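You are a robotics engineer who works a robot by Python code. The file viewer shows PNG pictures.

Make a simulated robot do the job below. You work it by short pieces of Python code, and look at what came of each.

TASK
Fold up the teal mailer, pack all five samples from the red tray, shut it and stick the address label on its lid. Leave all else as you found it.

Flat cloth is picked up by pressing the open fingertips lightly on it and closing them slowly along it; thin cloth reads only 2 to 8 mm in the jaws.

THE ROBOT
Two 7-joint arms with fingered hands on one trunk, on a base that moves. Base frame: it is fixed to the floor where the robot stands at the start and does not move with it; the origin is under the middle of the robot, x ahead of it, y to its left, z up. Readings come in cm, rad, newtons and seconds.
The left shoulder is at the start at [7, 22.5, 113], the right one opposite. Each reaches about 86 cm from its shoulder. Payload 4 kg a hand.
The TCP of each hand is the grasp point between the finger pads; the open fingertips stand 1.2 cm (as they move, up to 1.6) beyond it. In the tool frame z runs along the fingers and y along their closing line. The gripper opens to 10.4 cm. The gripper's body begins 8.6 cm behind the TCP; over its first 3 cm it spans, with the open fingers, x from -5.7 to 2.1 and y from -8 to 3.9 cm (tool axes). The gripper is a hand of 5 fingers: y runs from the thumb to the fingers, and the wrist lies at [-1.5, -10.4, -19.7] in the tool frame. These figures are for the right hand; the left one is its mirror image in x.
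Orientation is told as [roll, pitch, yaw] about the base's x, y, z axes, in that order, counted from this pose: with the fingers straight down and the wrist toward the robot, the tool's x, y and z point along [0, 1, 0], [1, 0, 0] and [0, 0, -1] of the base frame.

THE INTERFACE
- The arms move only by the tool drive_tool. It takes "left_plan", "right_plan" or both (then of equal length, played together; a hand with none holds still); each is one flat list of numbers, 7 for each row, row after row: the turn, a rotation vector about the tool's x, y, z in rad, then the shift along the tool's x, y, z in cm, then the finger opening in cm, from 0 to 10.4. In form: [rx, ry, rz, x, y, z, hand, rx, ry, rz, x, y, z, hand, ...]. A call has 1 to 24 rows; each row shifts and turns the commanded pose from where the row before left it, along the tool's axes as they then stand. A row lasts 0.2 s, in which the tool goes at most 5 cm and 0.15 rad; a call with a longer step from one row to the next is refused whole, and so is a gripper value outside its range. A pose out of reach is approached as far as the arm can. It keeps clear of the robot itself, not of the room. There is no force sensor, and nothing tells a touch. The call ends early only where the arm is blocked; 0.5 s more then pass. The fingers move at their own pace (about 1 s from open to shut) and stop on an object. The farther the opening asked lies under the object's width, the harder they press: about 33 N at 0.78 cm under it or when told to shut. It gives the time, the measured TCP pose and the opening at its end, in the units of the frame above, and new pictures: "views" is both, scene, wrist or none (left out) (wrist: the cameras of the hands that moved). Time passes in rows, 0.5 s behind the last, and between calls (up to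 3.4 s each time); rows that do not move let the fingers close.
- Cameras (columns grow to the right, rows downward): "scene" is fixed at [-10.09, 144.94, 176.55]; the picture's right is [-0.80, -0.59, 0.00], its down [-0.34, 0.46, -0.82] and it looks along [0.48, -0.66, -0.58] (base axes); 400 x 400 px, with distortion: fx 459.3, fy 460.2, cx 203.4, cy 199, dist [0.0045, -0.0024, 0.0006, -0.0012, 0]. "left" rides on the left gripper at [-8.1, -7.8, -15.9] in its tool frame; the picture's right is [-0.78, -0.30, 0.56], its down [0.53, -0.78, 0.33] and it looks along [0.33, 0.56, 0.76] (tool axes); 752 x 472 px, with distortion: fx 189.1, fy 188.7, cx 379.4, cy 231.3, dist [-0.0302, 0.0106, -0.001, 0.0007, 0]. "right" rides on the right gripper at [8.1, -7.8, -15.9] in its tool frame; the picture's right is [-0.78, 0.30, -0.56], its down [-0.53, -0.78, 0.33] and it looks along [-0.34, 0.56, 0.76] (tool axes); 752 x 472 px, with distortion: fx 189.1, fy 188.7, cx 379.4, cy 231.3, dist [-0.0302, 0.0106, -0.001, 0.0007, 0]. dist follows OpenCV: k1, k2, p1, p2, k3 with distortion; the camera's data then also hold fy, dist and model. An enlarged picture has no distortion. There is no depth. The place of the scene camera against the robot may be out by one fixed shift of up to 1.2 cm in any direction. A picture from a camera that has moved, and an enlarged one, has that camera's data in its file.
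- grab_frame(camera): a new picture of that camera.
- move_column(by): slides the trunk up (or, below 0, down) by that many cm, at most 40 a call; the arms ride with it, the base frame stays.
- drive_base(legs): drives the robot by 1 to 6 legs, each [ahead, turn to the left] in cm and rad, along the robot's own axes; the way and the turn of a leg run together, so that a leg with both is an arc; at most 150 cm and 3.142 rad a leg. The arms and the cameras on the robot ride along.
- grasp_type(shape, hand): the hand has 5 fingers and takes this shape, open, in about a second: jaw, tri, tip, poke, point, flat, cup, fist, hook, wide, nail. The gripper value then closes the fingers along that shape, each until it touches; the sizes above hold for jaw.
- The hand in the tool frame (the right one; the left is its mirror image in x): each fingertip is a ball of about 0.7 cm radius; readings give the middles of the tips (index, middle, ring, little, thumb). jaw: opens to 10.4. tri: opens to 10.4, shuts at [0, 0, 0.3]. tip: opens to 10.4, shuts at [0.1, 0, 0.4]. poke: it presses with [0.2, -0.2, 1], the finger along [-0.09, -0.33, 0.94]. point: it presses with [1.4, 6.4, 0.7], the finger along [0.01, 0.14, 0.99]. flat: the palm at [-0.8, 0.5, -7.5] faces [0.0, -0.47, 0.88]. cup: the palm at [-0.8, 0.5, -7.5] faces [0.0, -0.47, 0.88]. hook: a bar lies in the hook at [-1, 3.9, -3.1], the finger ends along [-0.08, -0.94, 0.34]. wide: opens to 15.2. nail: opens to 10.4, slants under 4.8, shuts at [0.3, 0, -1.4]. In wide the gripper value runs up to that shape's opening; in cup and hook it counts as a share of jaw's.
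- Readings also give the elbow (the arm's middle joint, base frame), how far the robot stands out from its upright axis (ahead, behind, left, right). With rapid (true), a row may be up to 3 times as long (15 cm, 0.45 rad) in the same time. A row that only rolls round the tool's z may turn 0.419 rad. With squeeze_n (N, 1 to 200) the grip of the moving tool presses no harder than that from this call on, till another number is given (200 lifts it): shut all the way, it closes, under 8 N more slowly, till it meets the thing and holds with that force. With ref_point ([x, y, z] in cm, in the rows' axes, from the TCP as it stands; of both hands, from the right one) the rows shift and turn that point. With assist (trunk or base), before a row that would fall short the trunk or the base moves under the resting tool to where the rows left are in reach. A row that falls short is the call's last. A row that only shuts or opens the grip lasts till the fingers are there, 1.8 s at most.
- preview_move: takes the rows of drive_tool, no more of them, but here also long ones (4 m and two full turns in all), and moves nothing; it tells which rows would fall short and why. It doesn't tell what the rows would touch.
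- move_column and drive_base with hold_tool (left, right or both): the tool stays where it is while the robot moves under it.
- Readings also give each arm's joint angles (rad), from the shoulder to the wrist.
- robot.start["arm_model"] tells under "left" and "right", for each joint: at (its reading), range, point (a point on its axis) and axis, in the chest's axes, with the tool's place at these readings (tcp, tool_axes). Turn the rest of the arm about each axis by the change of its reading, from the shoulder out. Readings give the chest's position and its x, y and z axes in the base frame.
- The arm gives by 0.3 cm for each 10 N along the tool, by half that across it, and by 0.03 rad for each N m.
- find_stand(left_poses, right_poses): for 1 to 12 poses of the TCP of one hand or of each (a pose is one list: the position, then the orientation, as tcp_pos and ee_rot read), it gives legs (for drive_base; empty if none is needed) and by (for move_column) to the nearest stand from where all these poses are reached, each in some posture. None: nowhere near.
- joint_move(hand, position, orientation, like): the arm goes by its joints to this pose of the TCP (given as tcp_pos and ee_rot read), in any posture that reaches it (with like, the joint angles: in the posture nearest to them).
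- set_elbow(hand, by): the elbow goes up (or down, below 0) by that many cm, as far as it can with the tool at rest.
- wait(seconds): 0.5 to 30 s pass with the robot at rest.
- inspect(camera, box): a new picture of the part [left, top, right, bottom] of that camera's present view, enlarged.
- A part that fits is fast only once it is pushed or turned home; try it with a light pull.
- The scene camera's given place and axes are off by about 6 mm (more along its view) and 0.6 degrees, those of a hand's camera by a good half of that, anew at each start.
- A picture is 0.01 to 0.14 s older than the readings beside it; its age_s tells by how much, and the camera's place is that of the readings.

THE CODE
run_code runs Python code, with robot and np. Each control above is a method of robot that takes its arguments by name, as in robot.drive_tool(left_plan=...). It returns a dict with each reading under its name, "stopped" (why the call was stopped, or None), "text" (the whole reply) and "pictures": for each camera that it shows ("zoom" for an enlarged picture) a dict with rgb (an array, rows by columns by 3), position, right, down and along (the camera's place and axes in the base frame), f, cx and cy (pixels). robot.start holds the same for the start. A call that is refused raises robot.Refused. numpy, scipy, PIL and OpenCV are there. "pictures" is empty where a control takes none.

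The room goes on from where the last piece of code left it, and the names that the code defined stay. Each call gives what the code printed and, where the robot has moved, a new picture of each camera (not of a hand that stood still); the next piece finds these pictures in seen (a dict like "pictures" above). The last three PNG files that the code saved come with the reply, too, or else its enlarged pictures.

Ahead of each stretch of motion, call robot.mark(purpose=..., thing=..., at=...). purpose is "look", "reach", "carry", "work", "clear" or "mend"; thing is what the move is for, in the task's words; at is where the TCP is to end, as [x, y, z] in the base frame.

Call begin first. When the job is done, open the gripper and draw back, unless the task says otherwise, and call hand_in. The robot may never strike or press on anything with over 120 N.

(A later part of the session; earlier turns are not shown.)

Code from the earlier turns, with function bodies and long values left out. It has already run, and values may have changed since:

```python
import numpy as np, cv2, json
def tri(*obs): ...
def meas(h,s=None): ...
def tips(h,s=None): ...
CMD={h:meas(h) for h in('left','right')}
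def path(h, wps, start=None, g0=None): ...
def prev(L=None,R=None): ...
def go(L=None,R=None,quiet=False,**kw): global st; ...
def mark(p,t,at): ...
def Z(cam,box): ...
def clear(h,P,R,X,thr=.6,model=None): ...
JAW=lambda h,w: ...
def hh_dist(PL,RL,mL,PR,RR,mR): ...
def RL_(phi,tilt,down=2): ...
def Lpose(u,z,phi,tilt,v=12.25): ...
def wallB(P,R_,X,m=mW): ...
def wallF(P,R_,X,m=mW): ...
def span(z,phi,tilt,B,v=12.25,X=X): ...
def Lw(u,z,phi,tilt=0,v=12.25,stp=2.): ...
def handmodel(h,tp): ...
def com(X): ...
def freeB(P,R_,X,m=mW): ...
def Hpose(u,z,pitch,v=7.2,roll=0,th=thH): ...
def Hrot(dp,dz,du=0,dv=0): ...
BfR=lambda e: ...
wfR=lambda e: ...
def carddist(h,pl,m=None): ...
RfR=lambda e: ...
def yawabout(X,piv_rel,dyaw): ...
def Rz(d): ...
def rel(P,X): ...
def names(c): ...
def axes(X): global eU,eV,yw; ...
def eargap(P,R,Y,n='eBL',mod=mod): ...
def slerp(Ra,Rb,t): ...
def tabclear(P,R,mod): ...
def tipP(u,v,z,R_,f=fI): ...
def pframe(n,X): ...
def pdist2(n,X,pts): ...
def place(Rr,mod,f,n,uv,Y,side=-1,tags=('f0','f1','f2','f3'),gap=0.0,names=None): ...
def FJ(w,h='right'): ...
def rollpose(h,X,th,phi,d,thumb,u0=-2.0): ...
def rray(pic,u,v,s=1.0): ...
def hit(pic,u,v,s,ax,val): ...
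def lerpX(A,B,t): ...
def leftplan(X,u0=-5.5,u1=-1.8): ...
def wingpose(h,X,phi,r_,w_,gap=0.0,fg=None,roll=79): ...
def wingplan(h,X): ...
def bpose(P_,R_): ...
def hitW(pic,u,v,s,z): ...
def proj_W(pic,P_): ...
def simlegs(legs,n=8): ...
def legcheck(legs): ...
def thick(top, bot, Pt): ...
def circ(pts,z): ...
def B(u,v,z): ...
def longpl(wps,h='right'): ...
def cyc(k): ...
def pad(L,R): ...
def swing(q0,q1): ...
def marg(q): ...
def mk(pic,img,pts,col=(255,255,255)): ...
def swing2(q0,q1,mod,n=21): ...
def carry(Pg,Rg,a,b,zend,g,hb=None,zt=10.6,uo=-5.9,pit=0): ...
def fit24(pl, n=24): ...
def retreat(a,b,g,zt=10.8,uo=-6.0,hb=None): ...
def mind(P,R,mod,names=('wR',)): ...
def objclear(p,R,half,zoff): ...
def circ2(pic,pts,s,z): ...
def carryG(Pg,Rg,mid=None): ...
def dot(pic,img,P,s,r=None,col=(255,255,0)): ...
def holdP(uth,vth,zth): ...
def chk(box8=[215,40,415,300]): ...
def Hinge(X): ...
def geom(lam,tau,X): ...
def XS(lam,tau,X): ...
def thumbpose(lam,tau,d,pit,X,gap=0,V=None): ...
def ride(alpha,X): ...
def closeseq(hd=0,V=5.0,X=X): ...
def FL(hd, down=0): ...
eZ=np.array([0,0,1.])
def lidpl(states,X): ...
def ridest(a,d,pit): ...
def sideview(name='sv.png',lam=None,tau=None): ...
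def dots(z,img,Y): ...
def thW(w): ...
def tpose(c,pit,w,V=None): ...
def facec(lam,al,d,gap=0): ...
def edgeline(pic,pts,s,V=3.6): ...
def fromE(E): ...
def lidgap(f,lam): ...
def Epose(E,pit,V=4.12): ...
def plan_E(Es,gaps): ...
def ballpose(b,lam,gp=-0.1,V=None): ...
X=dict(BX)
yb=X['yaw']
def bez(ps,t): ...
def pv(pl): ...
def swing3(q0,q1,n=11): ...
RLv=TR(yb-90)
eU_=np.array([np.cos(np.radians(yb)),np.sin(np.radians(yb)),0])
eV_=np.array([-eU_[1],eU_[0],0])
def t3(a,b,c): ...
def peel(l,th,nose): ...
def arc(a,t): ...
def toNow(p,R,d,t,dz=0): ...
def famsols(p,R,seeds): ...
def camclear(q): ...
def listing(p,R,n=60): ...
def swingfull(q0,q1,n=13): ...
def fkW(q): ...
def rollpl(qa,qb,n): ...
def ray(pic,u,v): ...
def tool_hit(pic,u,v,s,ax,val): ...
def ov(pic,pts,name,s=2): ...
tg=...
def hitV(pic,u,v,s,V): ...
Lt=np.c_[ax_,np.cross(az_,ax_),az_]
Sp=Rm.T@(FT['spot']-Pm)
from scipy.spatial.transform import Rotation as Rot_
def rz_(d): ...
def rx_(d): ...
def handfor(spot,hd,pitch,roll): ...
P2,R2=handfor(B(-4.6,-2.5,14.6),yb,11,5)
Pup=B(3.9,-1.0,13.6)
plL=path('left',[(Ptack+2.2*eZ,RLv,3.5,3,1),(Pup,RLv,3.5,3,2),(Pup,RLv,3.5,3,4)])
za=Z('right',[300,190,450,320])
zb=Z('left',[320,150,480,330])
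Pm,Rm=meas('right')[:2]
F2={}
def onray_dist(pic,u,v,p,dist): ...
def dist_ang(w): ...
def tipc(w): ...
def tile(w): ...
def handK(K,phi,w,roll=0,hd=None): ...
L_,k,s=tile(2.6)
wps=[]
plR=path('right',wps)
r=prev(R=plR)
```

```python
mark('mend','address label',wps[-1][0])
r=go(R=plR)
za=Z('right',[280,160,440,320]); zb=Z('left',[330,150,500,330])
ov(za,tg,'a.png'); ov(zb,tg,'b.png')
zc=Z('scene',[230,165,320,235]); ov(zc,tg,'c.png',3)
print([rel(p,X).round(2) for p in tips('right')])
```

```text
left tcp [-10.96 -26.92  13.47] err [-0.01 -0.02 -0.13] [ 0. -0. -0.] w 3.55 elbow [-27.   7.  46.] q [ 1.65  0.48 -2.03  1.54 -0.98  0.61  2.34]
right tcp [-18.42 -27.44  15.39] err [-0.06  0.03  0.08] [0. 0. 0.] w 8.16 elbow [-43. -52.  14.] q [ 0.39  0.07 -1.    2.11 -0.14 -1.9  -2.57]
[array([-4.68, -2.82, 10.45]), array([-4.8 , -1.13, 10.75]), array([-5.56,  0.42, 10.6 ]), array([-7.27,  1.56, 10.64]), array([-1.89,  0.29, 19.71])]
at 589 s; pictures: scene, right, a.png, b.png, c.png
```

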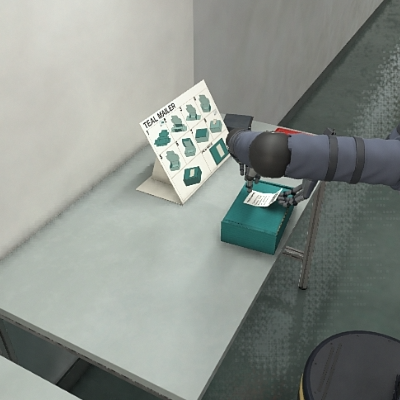

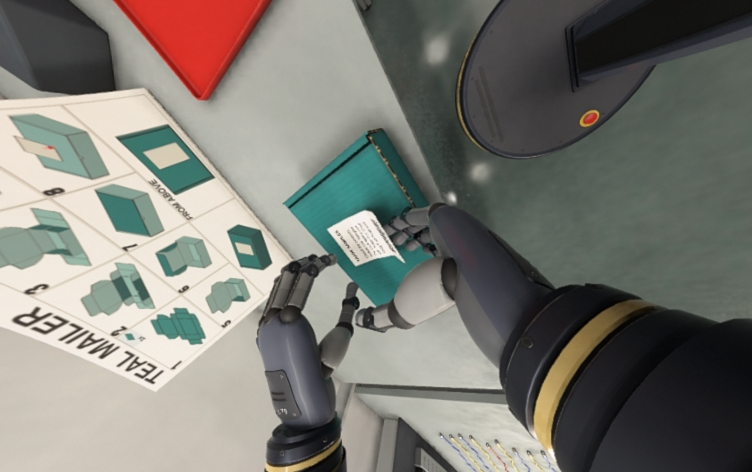

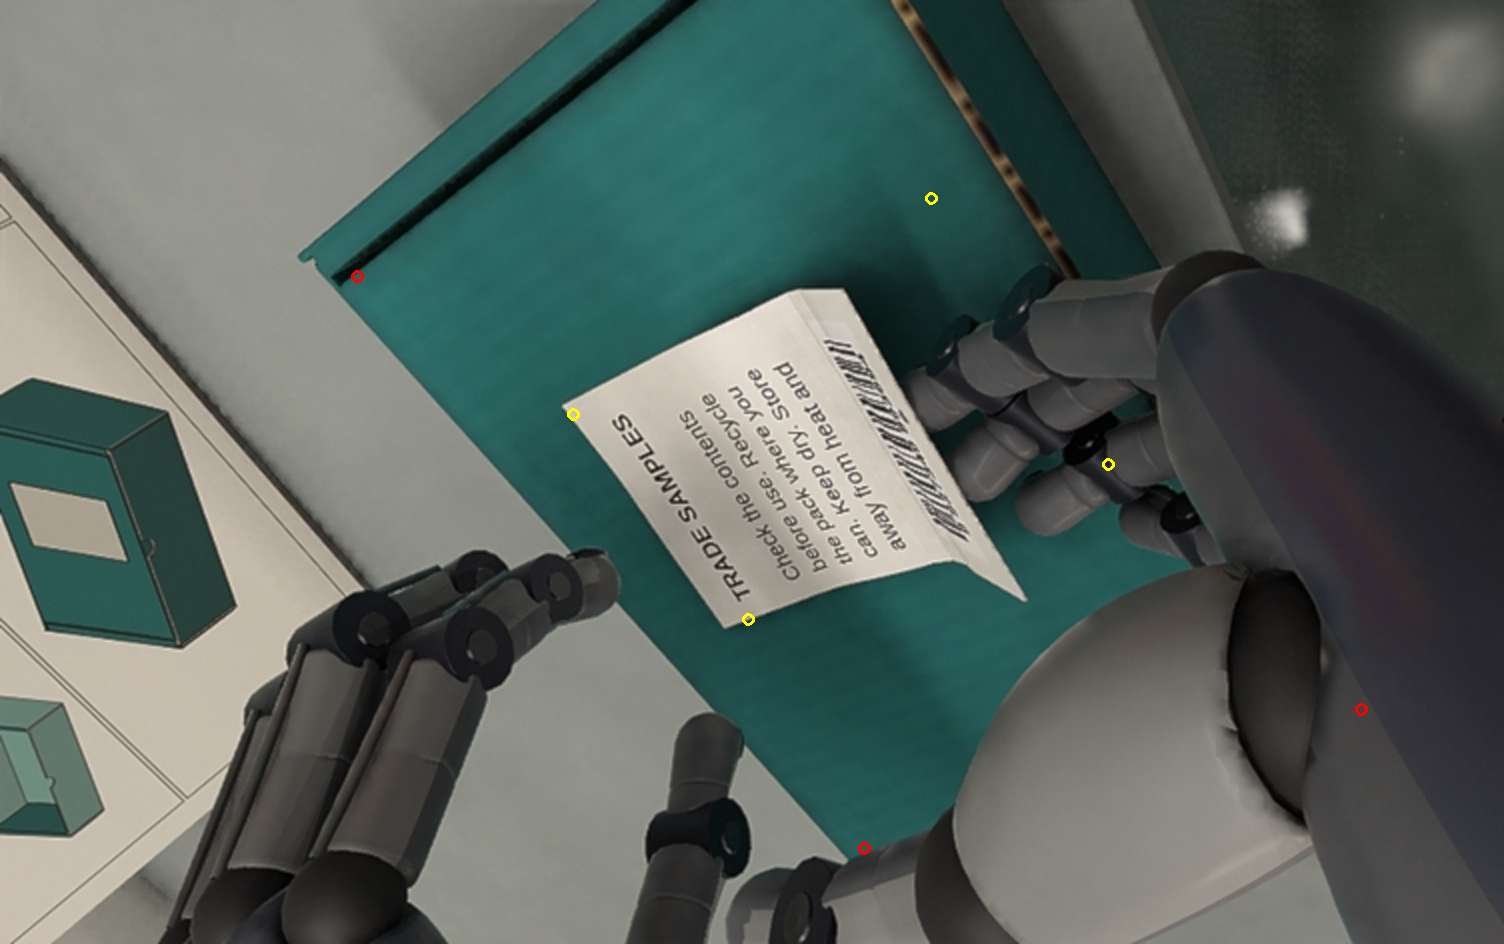

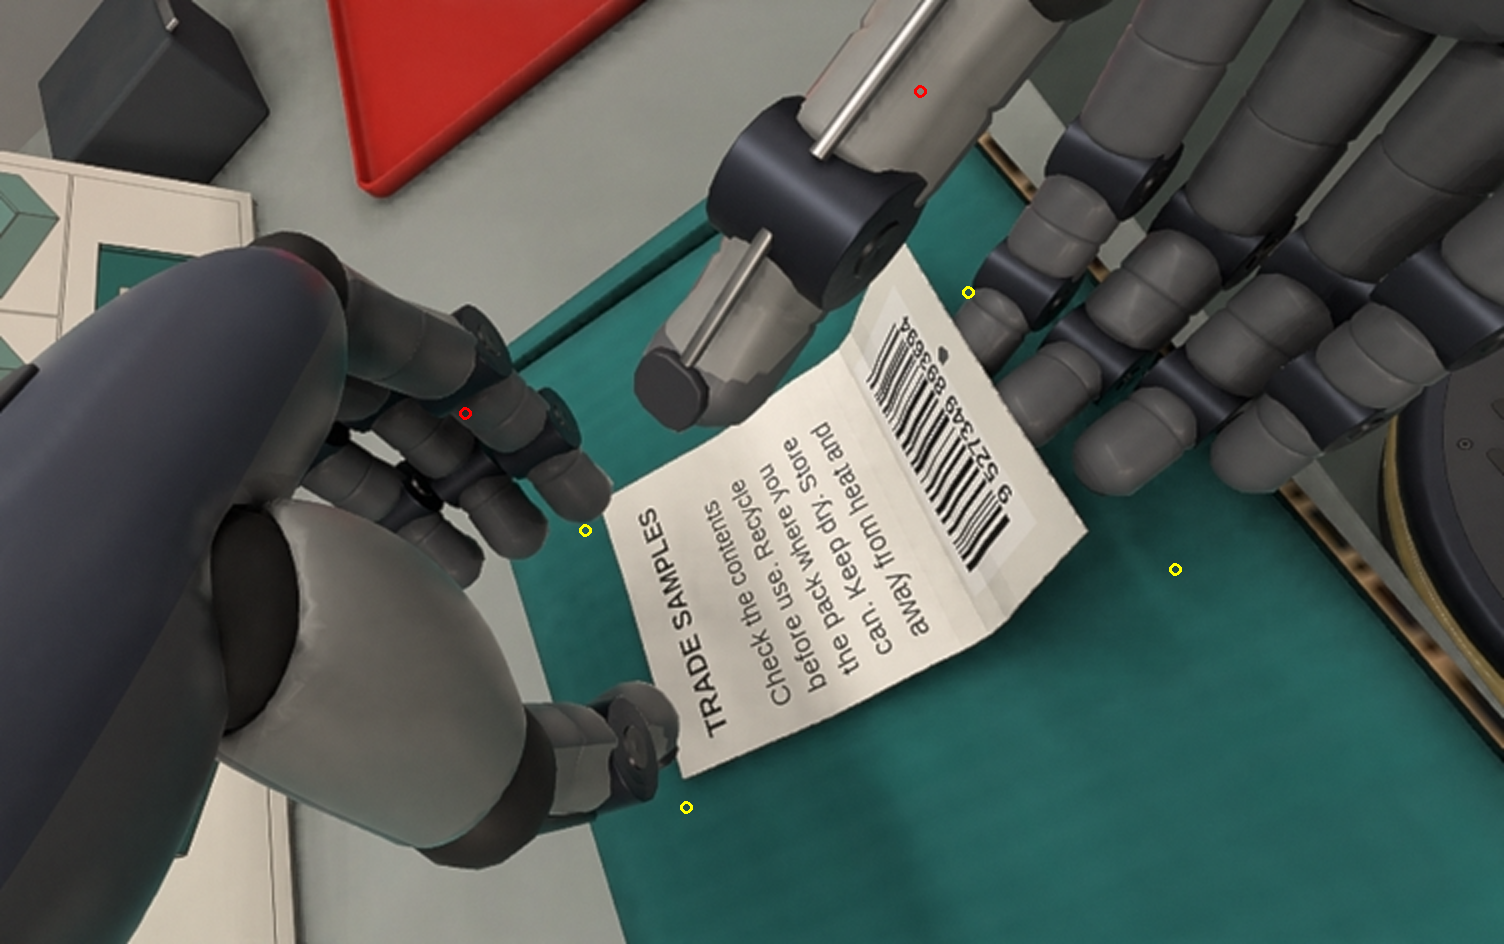

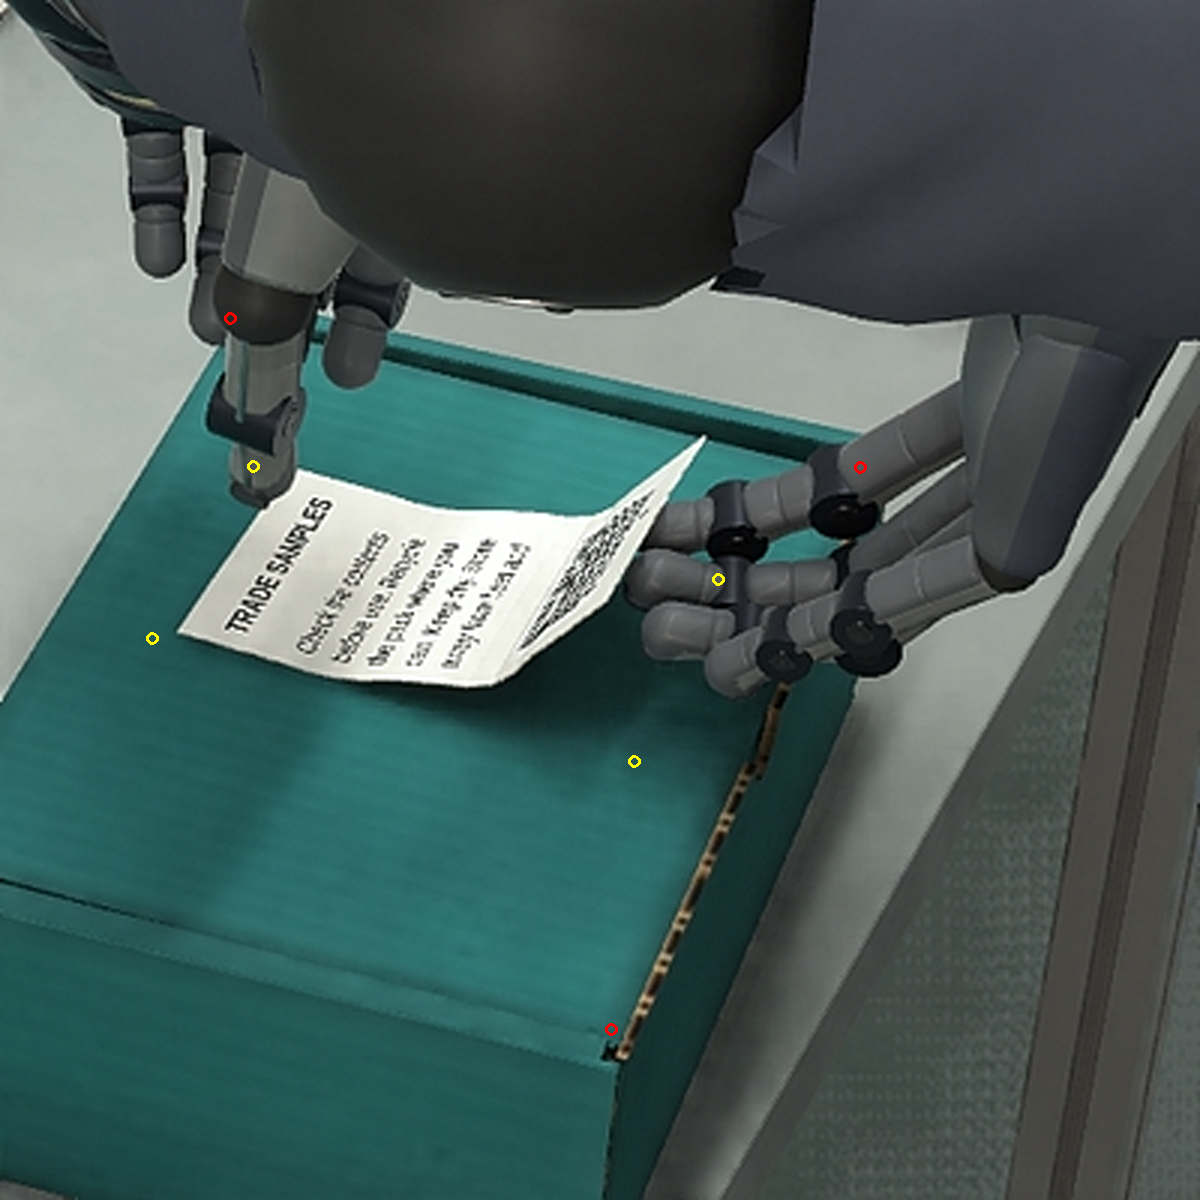

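```python
F3={}
for k,obs in {'FL':((za,725/2,629/2),(zb,684/2,778/2)),'FR':((za,562/2,406/2),(zb,606/2,496/2)),'KR':((za,800/2,289/2),(zb,847/2,342/2)),'KL':((za,957/2,562/2),(zb,993/2,635/2)),'NL':((za,1027/2,602/2),(zb,1088/2,531/2)),'NR':((za,846/2,289/2),(zc,706/3,434/3))}.items():
    t=tri(*obs); F3[k]=rel(t[0],X); print(k,F3[k].round(2),t[1])
PR_,RR_=CMD['right']
for dz in (-0.9,):
  for ul in (4.0,2.5,1.0,0.2):
    for lean in (0,10):
        RL_=Rot_.from_rotvec(np.radians(lean)*eV_).as_matrix()@RLv
        print(ul,lean,hh_dist(B(ul,-1.7,8.6),RL_,JAW('left',3.5),PR_+dz*eZ,RR_,JAW('right',8)),hh_dist(B(ul,-1.7,10.2),RL_,JAW('left',3.5),PR_+dz*eZ,RR_,JAW('right',8)))
print(clear('right',PR_-1.0*eZ,RR_,X,2.5,JAW('right',8)))
```

```text
FL [5.3  1.59 8.78] [0.29, 0.29]
FR [ 4.76 -5.88  8.49] [0.33, 0.33]
KR [-2.71 -5.48  8.86] [0.18, 0.18]
KL [-2.12  2.    9.41] [0.24, 0.24]
NL [-4.5   1.89 12.15] [0.25, 0.25]
NR [-4.86 -5.67 11.45] [0.11, 0.11]
4.0 0 palm-th 2.9 th-th 3.0
4.0 10 th-th 4.6 th-th 4.6
2.5 0 palm-th 1.4 th-th 1.6
2.5 10 th-th 3.1 th-th 3.1
1.0 0 palm-th -0.0 th-th 0.3
1.0 10 th-th 1.7 th-th 1.7
0.2 0 palm-th -0.8 th-th -0.4
0.2 10 palm-th 1.0 th-th 0.9
F:f1^1.0 lid:f1v0.9 tuck:f2^1.1
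at 589 s; pictures: none, as the robot has not moved
```

```python
def rot(v,d): return Rot_.from_rotvec(np.radians(d)*np.array(v)).as_matrix()
Kc=B(*((F3['KL']+F3['KR'])/2))
Q=rot(eZ,3.3)@rot(eU_,-3.5)
Knew=B(-1.95,-1.75,8.0)
RR2=Q@RR_; PR2=Knew+Q@(PR_-Kc)
RLp=rot(eU_,-6)@rot(eV_,15)@RLv
Lt_=np.array([[-0.6,2.45,0.35],[1.1,2.45,0.4],[2.75,2.5,0],[4.2,2.75,-1.2],[0,-2.4,0.3]])
print((RLp@Lt_.T).T.round(2))
print(rel(PR2,X),clear('right',PR2,RR2,X,2.5,JAW('right',8)))
for ul in (3.2,0.5,0,-0.4):
    print(ul,hh_dist(B(ul,-1.7,8.5),RLp,JAW('left',3.5),PR2,RR2,JAW('right',8)),hh_dist(B(ul,-1.7,10.2),RLp,JAW('left',3.5),PR2,RR2,JAW('right',8)))
plR=path('right',[(PR2,RR2,8,1,3)])
Pp1=B(3.0,-1.6,8.35)
plL=path('left',[(B(3.2,-1.5,11.0),RLp,3.5,3,3),(B(3.0,-1.6,9.3),RLp,3.5,3,2),(Pp1,RLp,3.5,3,2),(Pp1,RLp,3.5,3,2)])
r=prev(L=plL,R=plR)
```

```text
[[-0.47 -2.5   0.07]
 [ 1.16 -2.42 -0.41]
 [ 2.85 -2.34 -0.45]
 [ 4.57 -2.37  0.36]
 [-0.27  2.34 -0.54]]
[-3.12 -0.68 14.11] F:f1^0.9 lid:f1v0.7 tuck:f2^1.1
3.2 palm-th 4.4 th-th 4.3
0.5 palm-th 1.8 th-th 1.6
0 palm-th 1.3 th-th 1.2
-0.4 palm-th 0.9 th-th 0.8
n 9 k 1 every row is in reach
left fingertips at the last pose, as now bent (base frame): [[46.9, 39.7, 94.3], [48.5, 40.0, 93.9], [50.1, 40.4, 93.8], [51.9, 40.7, 94.6], [46.3, 44.7, 93.7]]
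right fingertips at the last pose, as now bent (base frame): [[40.5, 39.5, 95.5], [39.6, 41.1, 95.3], [38.5, 42.3, 95.1], [36.6, 42.9, 95.2], [41.8, 43.7, 104.3]]
at 589 s; pictures: scene
```

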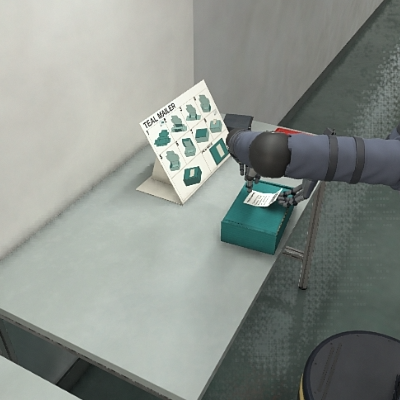

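```python
RLp=rot(eU_,-5)@rot(eV_,13)@RLv
Pp1=B(3.3,-1.6,8.3)
plL=path('left',[(B(3.4,-1.5,11.2),RLp,3.5,3,3),(B(3.3,-1.6,9.3),RLp,3.5,3,2),(Pp1,RLp,3.5,3,2),(Pp1,RLp,3.5,3,2)])
r=prev(L=plL,R=plR); assert 'every row' in r['text']
mark('work','address label',Pp1)
r=go(L=plL,R=plR)
za=Z('right',[280,160,440,320]); zb=Z('left',[330,150,500,330])
ov(za,tg,'a.png'); ov(zb,tg,'b.png')
zc=Z('scene',[230,165,320,235]); ov(zc,tg,'c.png',3)
print([rel(p,X).round(2) for p in tips('left')]);print([rel(p,X).round(2) for p in tips('right')])
```

```text
n 9 k 1 every row is in reach
left fingertips at the last pose, as now bent (base frame): [[47.2, 39.8, 94.2], [48.9, 40.1, 93.8], [50.5, 40.5, 93.8], [52.2, 40.8, 94.7], [46.6, 44.8, 93.7]]
right fingertips at the last pose, as now bent (base frame): [[40.5, 39.5, 95.5], [39.6, 41.1, 95.3], [38.5, 42.3, 95.1], [36.6, 42.9, 95.2], [41.8, 43.7, 104.3]]
left tcp [-11.47 -27.56   9.21] err [ 0.03 -0.02  0.91] [ 0.01 -0.    0.  ] w 3.42 elbow [-26.   5.  39.] q [ 1.43  0.42 -1.89  1.27 -0.78  0.82  2.13]
right tcp [-18.15 -27.07  14.  ] err [-0.18  0.08 -0.11] [-0. -0.  0.] w 8.17 elbow [-41. -54.  15.] q [ 0.47  0.13 -1.09  2.07 -0.07 -1.88 -2.53]
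[array([ 2.7 , -3.98,  9.15]), array([ 4.26, -4.07,  8.78]), array([ 5.94, -4.13,  8.85]), array([ 7.73, -4.28,  9.66]), array([3.21, 0.95, 8.65])]
[array([-3.88, -2.68,  9.8 ]), array([-4.45, -1.14,  9.38]), array([-5.29,  0.35,  9.12]), array([-7.07,  1.43,  9.16]), array([-1.71,  1.01, 18.25])]
at 592 s; pictures: scene, right, left, a.png, b.png, c.png
```

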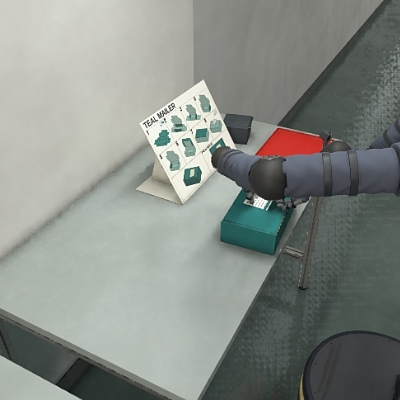

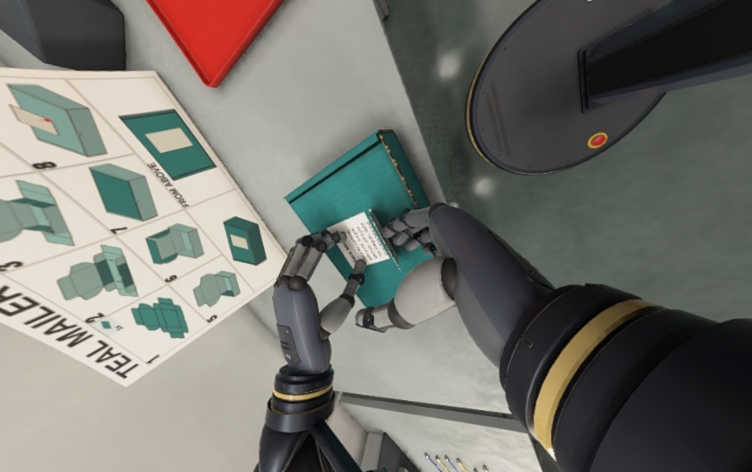

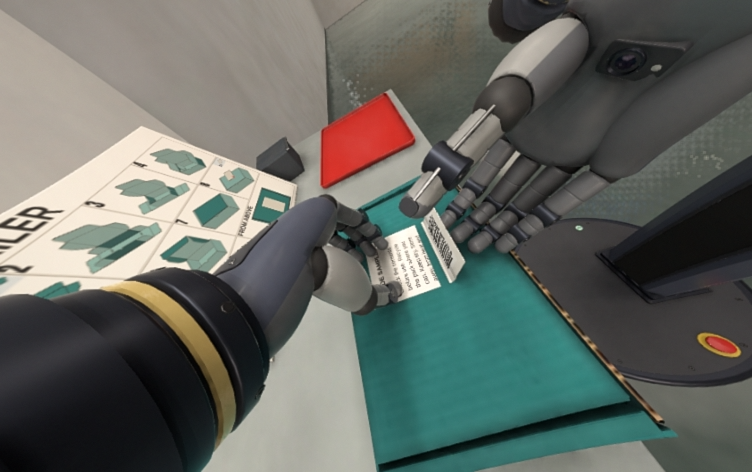

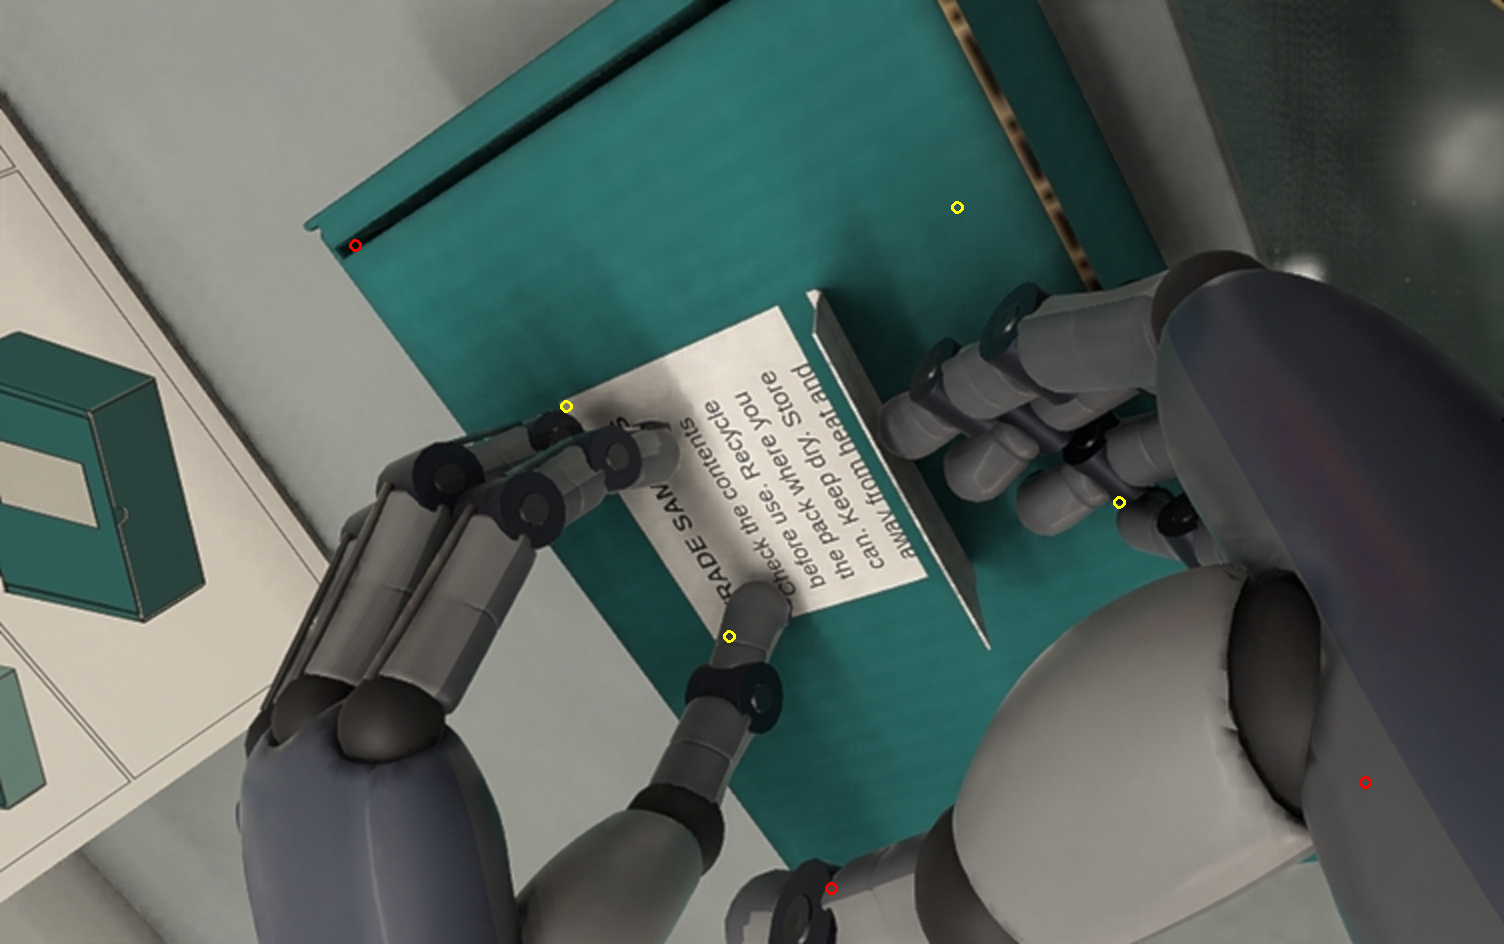

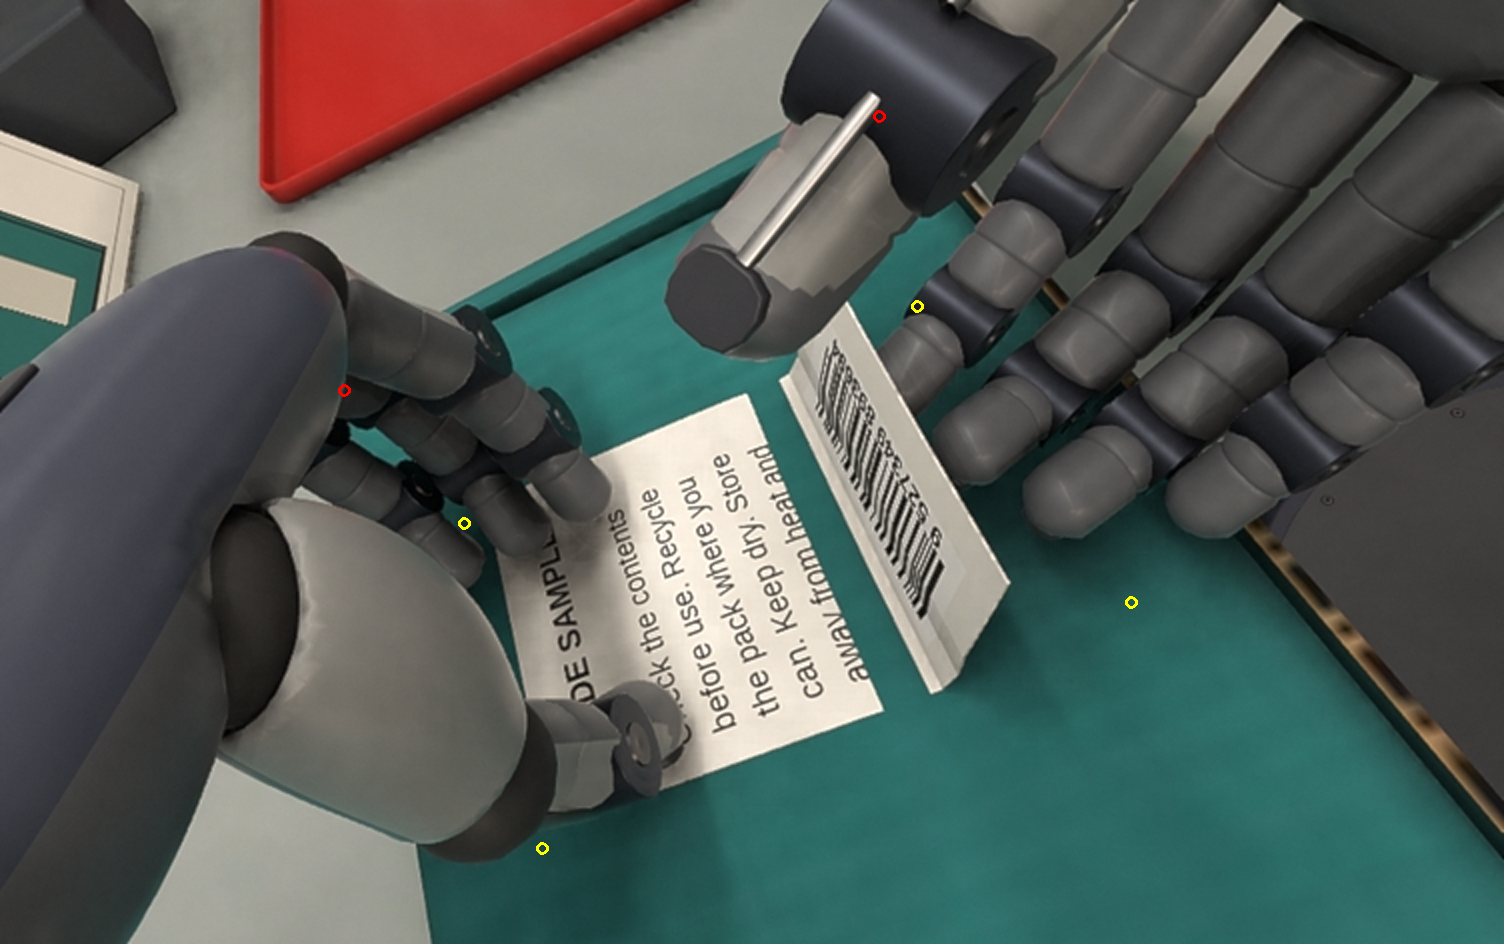

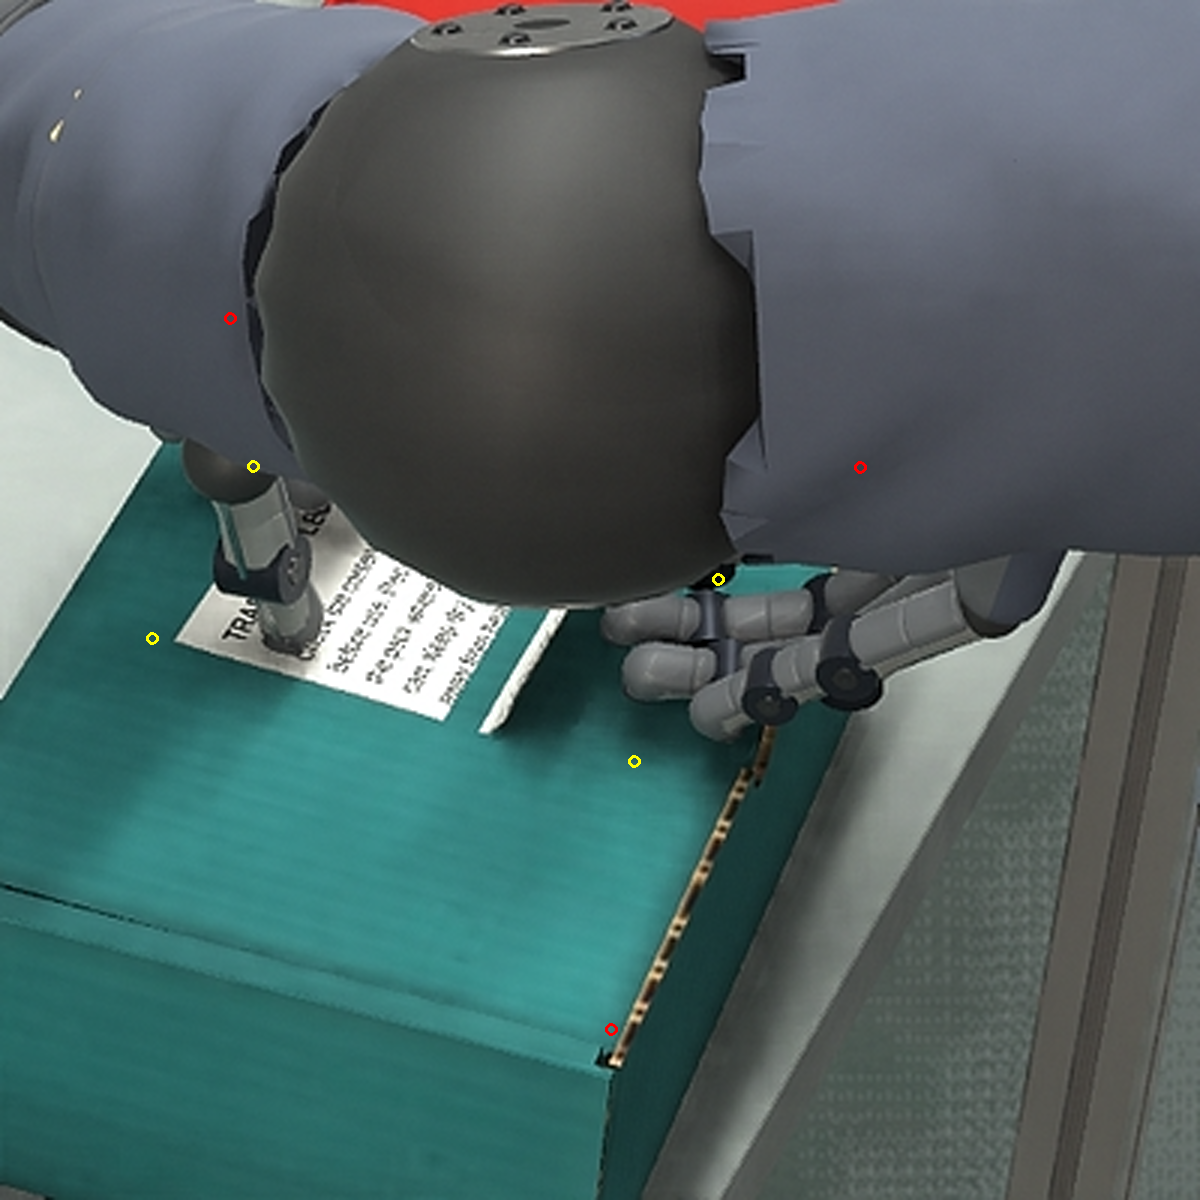

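```python
PR3=PR2-0.3*eU_+0.3*eZ
Pp2=B(0.3,-1.6,8.5)
for z in (8.9,10.3): print(hh_dist(B(0.3,-1.6,z),RLp,JAW('left',3.5),PR3,RR2,JAW('right',8)))
plL=path('left',[(B(3.1,-1.6,9.9),RLp,3.5,3,1),(B(1.7,-1.6,10.4),RLp,3.5,3,1),(B(0.4,-1.6,9.9),RLp,3.5,3,1),(B(0.3,-1.6,9.2),RLp,3.5,3,1),(Pp2,RLp,3.5,3,2),(Pp2,RLp,3.5,3,1)])
plR=path('right',[(PR3,RR2,8,1,2)])
r=prev(L=plL,R=plR); assert 'every row' in r['text']
mark('work','address label',Pp2)
r=go(L=plL,R=plR)
za=Z('right',[280,160,440,320]); zb=Z('left',[330,150,500,330])
ov(za,tg,'a.png'); ov(zb,tg,'b.png')
print([rel(p,X).round(2) for p in tips('left')]);print([rel(p,X).round(2) for p in tips('right')])
Pm,Rm=meas('right')[:2]; print([(Rm.T@(p-Pm)).round(2) for p in tips('right')])
```

```text
palm-th 1.5
th-th 1.5
n 7 k 1 every row is in reach
left fingertips at the last pose, as now bent (base frame): [[44.3, 39.1, 94.4], [45.9, 39.3, 94.0], [47.5, 39.8, 94.0], [49.3, 40.0, 94.9], [43.6, 44.0, 93.8]]
right fingertips at the last pose, as now bent (base frame): [[40.3, 39.5, 96.1], [39.4, 41.0, 95.6], [38.2, 42.2, 95.4], [36.3, 42.8, 95.5], [41.5, 43.7, 104.6]]
left tcp [-14.28 -27.73   9.09] err [0.21 0.05 0.59] [ 0.01 -0.01  0.01] w 3.53 elbow [-27.   7.  40.] q [ 1.45  0.47 -1.93  1.42 -0.82  0.73  2.19]
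right tcp [-18.34 -27.08  14.28] err [-0.06  0.09 -0.13] [-0. -0.  0.] w 8.2 elbow [-39. -55.  16.] q [ 0.52  0.15 -1.14  2.08 -0.02 -1.9  -2.46]
[array([-0.11, -3.93,  9.03]), array([ 1.44, -4.01,  8.67]), array([ 3.13, -4.07,  8.74]), array([ 4.92, -4.21,  9.55]), array([0.48, 0.86, 8.6 ])]
[array([-4.07, -2.68, 10.08]), array([-4.65, -1.14,  9.66]), array([-5.49,  0.35,  9.41]), array([-7.27,  1.42,  9.45]), array([-1.89,  1.02, 18.52])]
[array([0.71, 4.66, 0.42]), array([-0.99,  4.68,  0.35]), array([-2.67,  4.64, -0.03]), array([-4.18,  4.7 , -1.46]), array([ 0.05, -4.79,  0.38])]
at 594 s; pictures: scene, left, a.png, b.png
```

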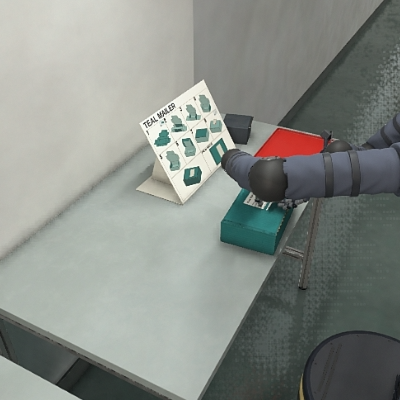

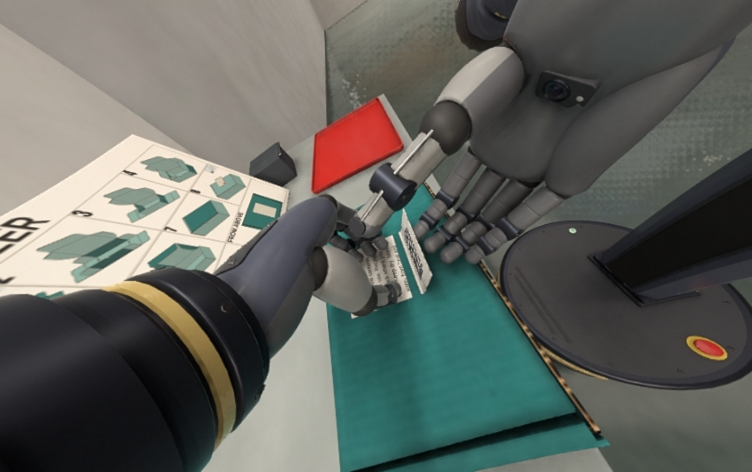

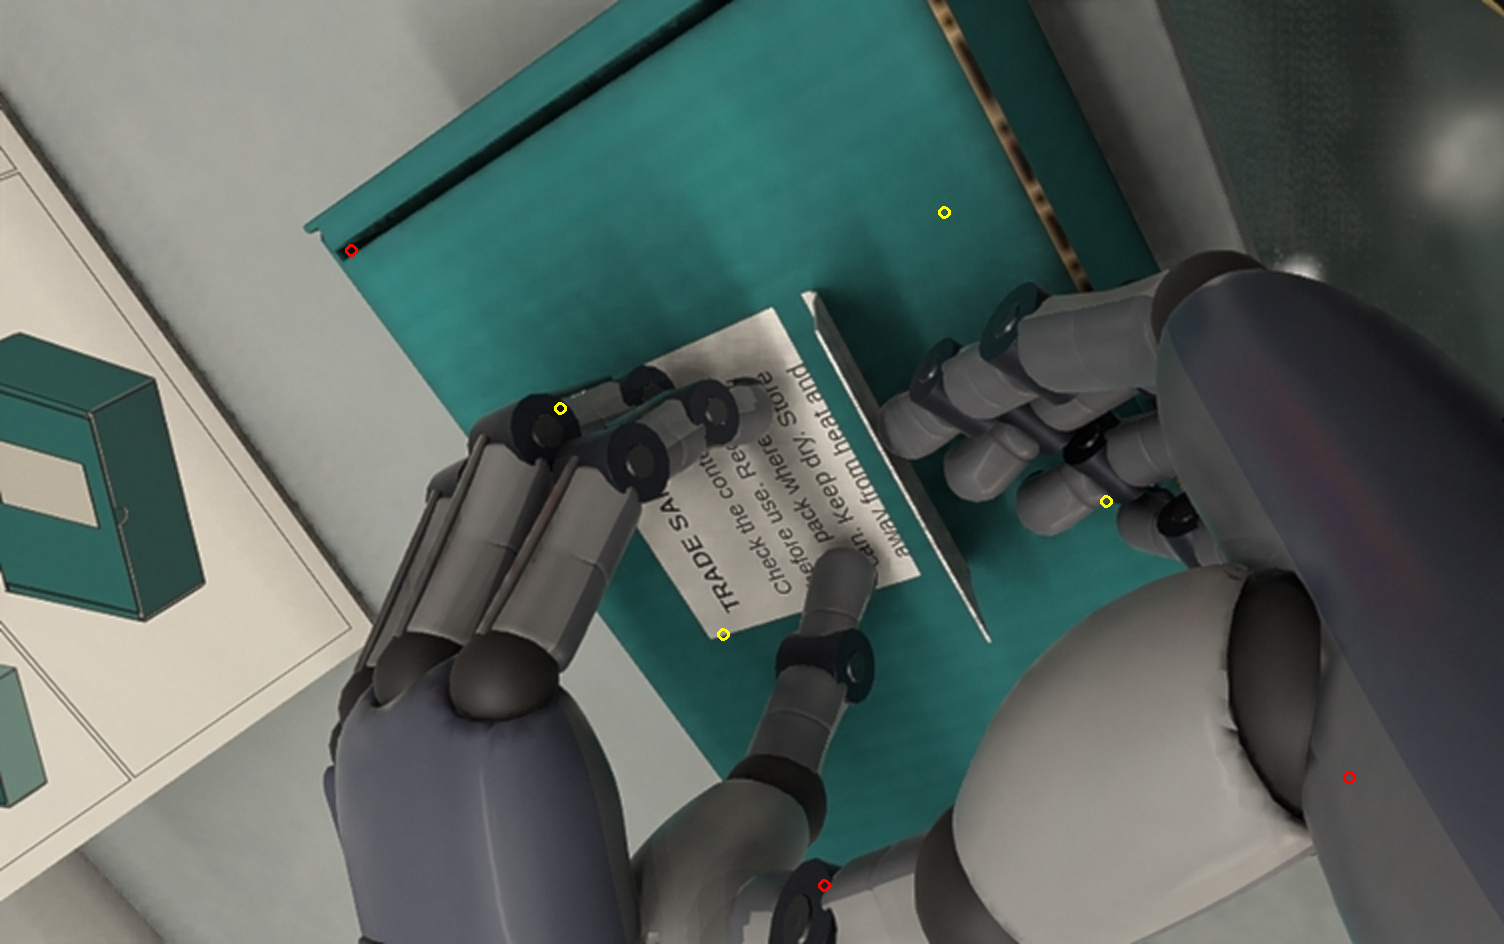

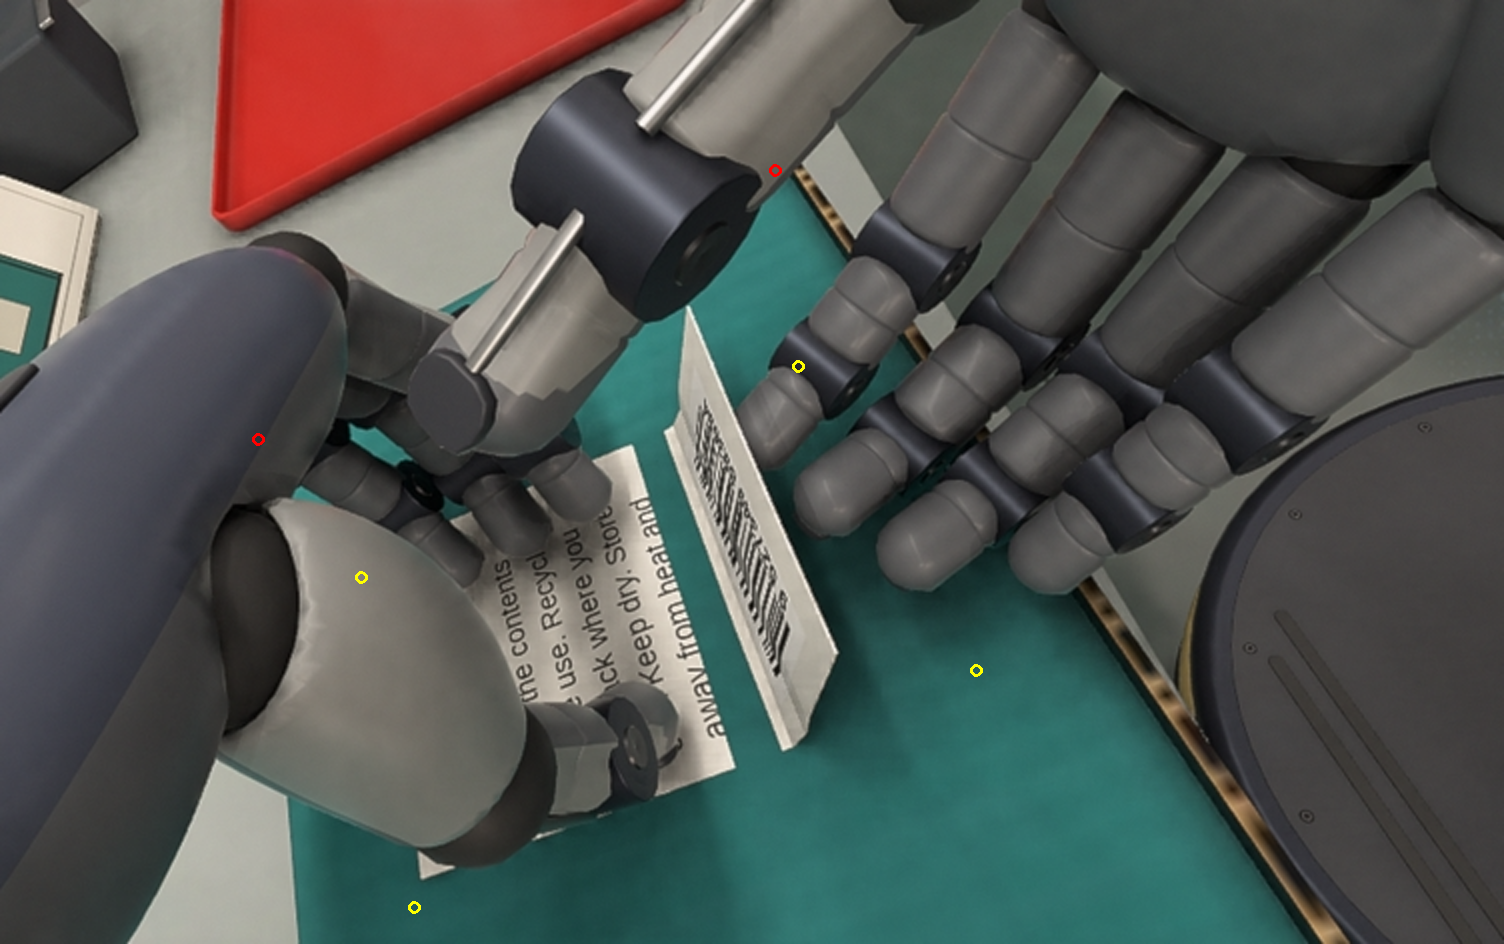

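```python
PR4=PR3-2.0*eU_-0.3*eZ
print(clear('right',PR4,RR2,X,2.5,JAW('right',8)))
plR=path('right',[(PR4,RR2,8,1,4)])
r=prev(R=plR); assert 'every row' in r['text']
mark('clear','address label',PR4)
r=go(R=plR)
za=Z('right',[280,160,440,320]); zb=Z('left',[330,150,500,330])
ov(za,tg,'a.png'); ov(zb,tg,'b.png')
print([rel(p,X).round(2) for p in tips('right')])
```

```text
F:f1v0.4 lid:f1v0.8 tuck:f1v0.8
n 4 k 1 every row is in reach
right fingertips at the last pose, as now bent (base frame): [[38.3, 39.1, 95.8], [37.4, 40.6, 95.3], [36.3, 41.7, 95.1], [34.3, 42.4, 95.2], [39.5, 43.2, 104.3]]
left tcp [-14.33 -27.77   9.13] err [0.16 0.02 0.63] [ 0.01 -0.01  0.01] w 3.42 elbow [-27.   7.  40.] q [ 1.45  0.47 -1.93  1.42 -0.82  0.73  2.19]
right tcp [-20.53 -27.19  14.08] err [-0.26  0.14 -0.03] [-0. -0.  0.] w 8.2 elbow [-40. -55.  15.] q [ 0.5   0.16 -1.18  2.13 -0.05 -1.92 -2.43]
[array([-6.27, -2.63,  9.88]), array([-6.85, -1.08,  9.46]), array([-7.69,  0.4 ,  9.21]), array([-9.47,  1.48,  9.25]), array([-4.08,  1.09, 18.32])]
at 596 s; pictures: scene, right, a.png, b.png
```

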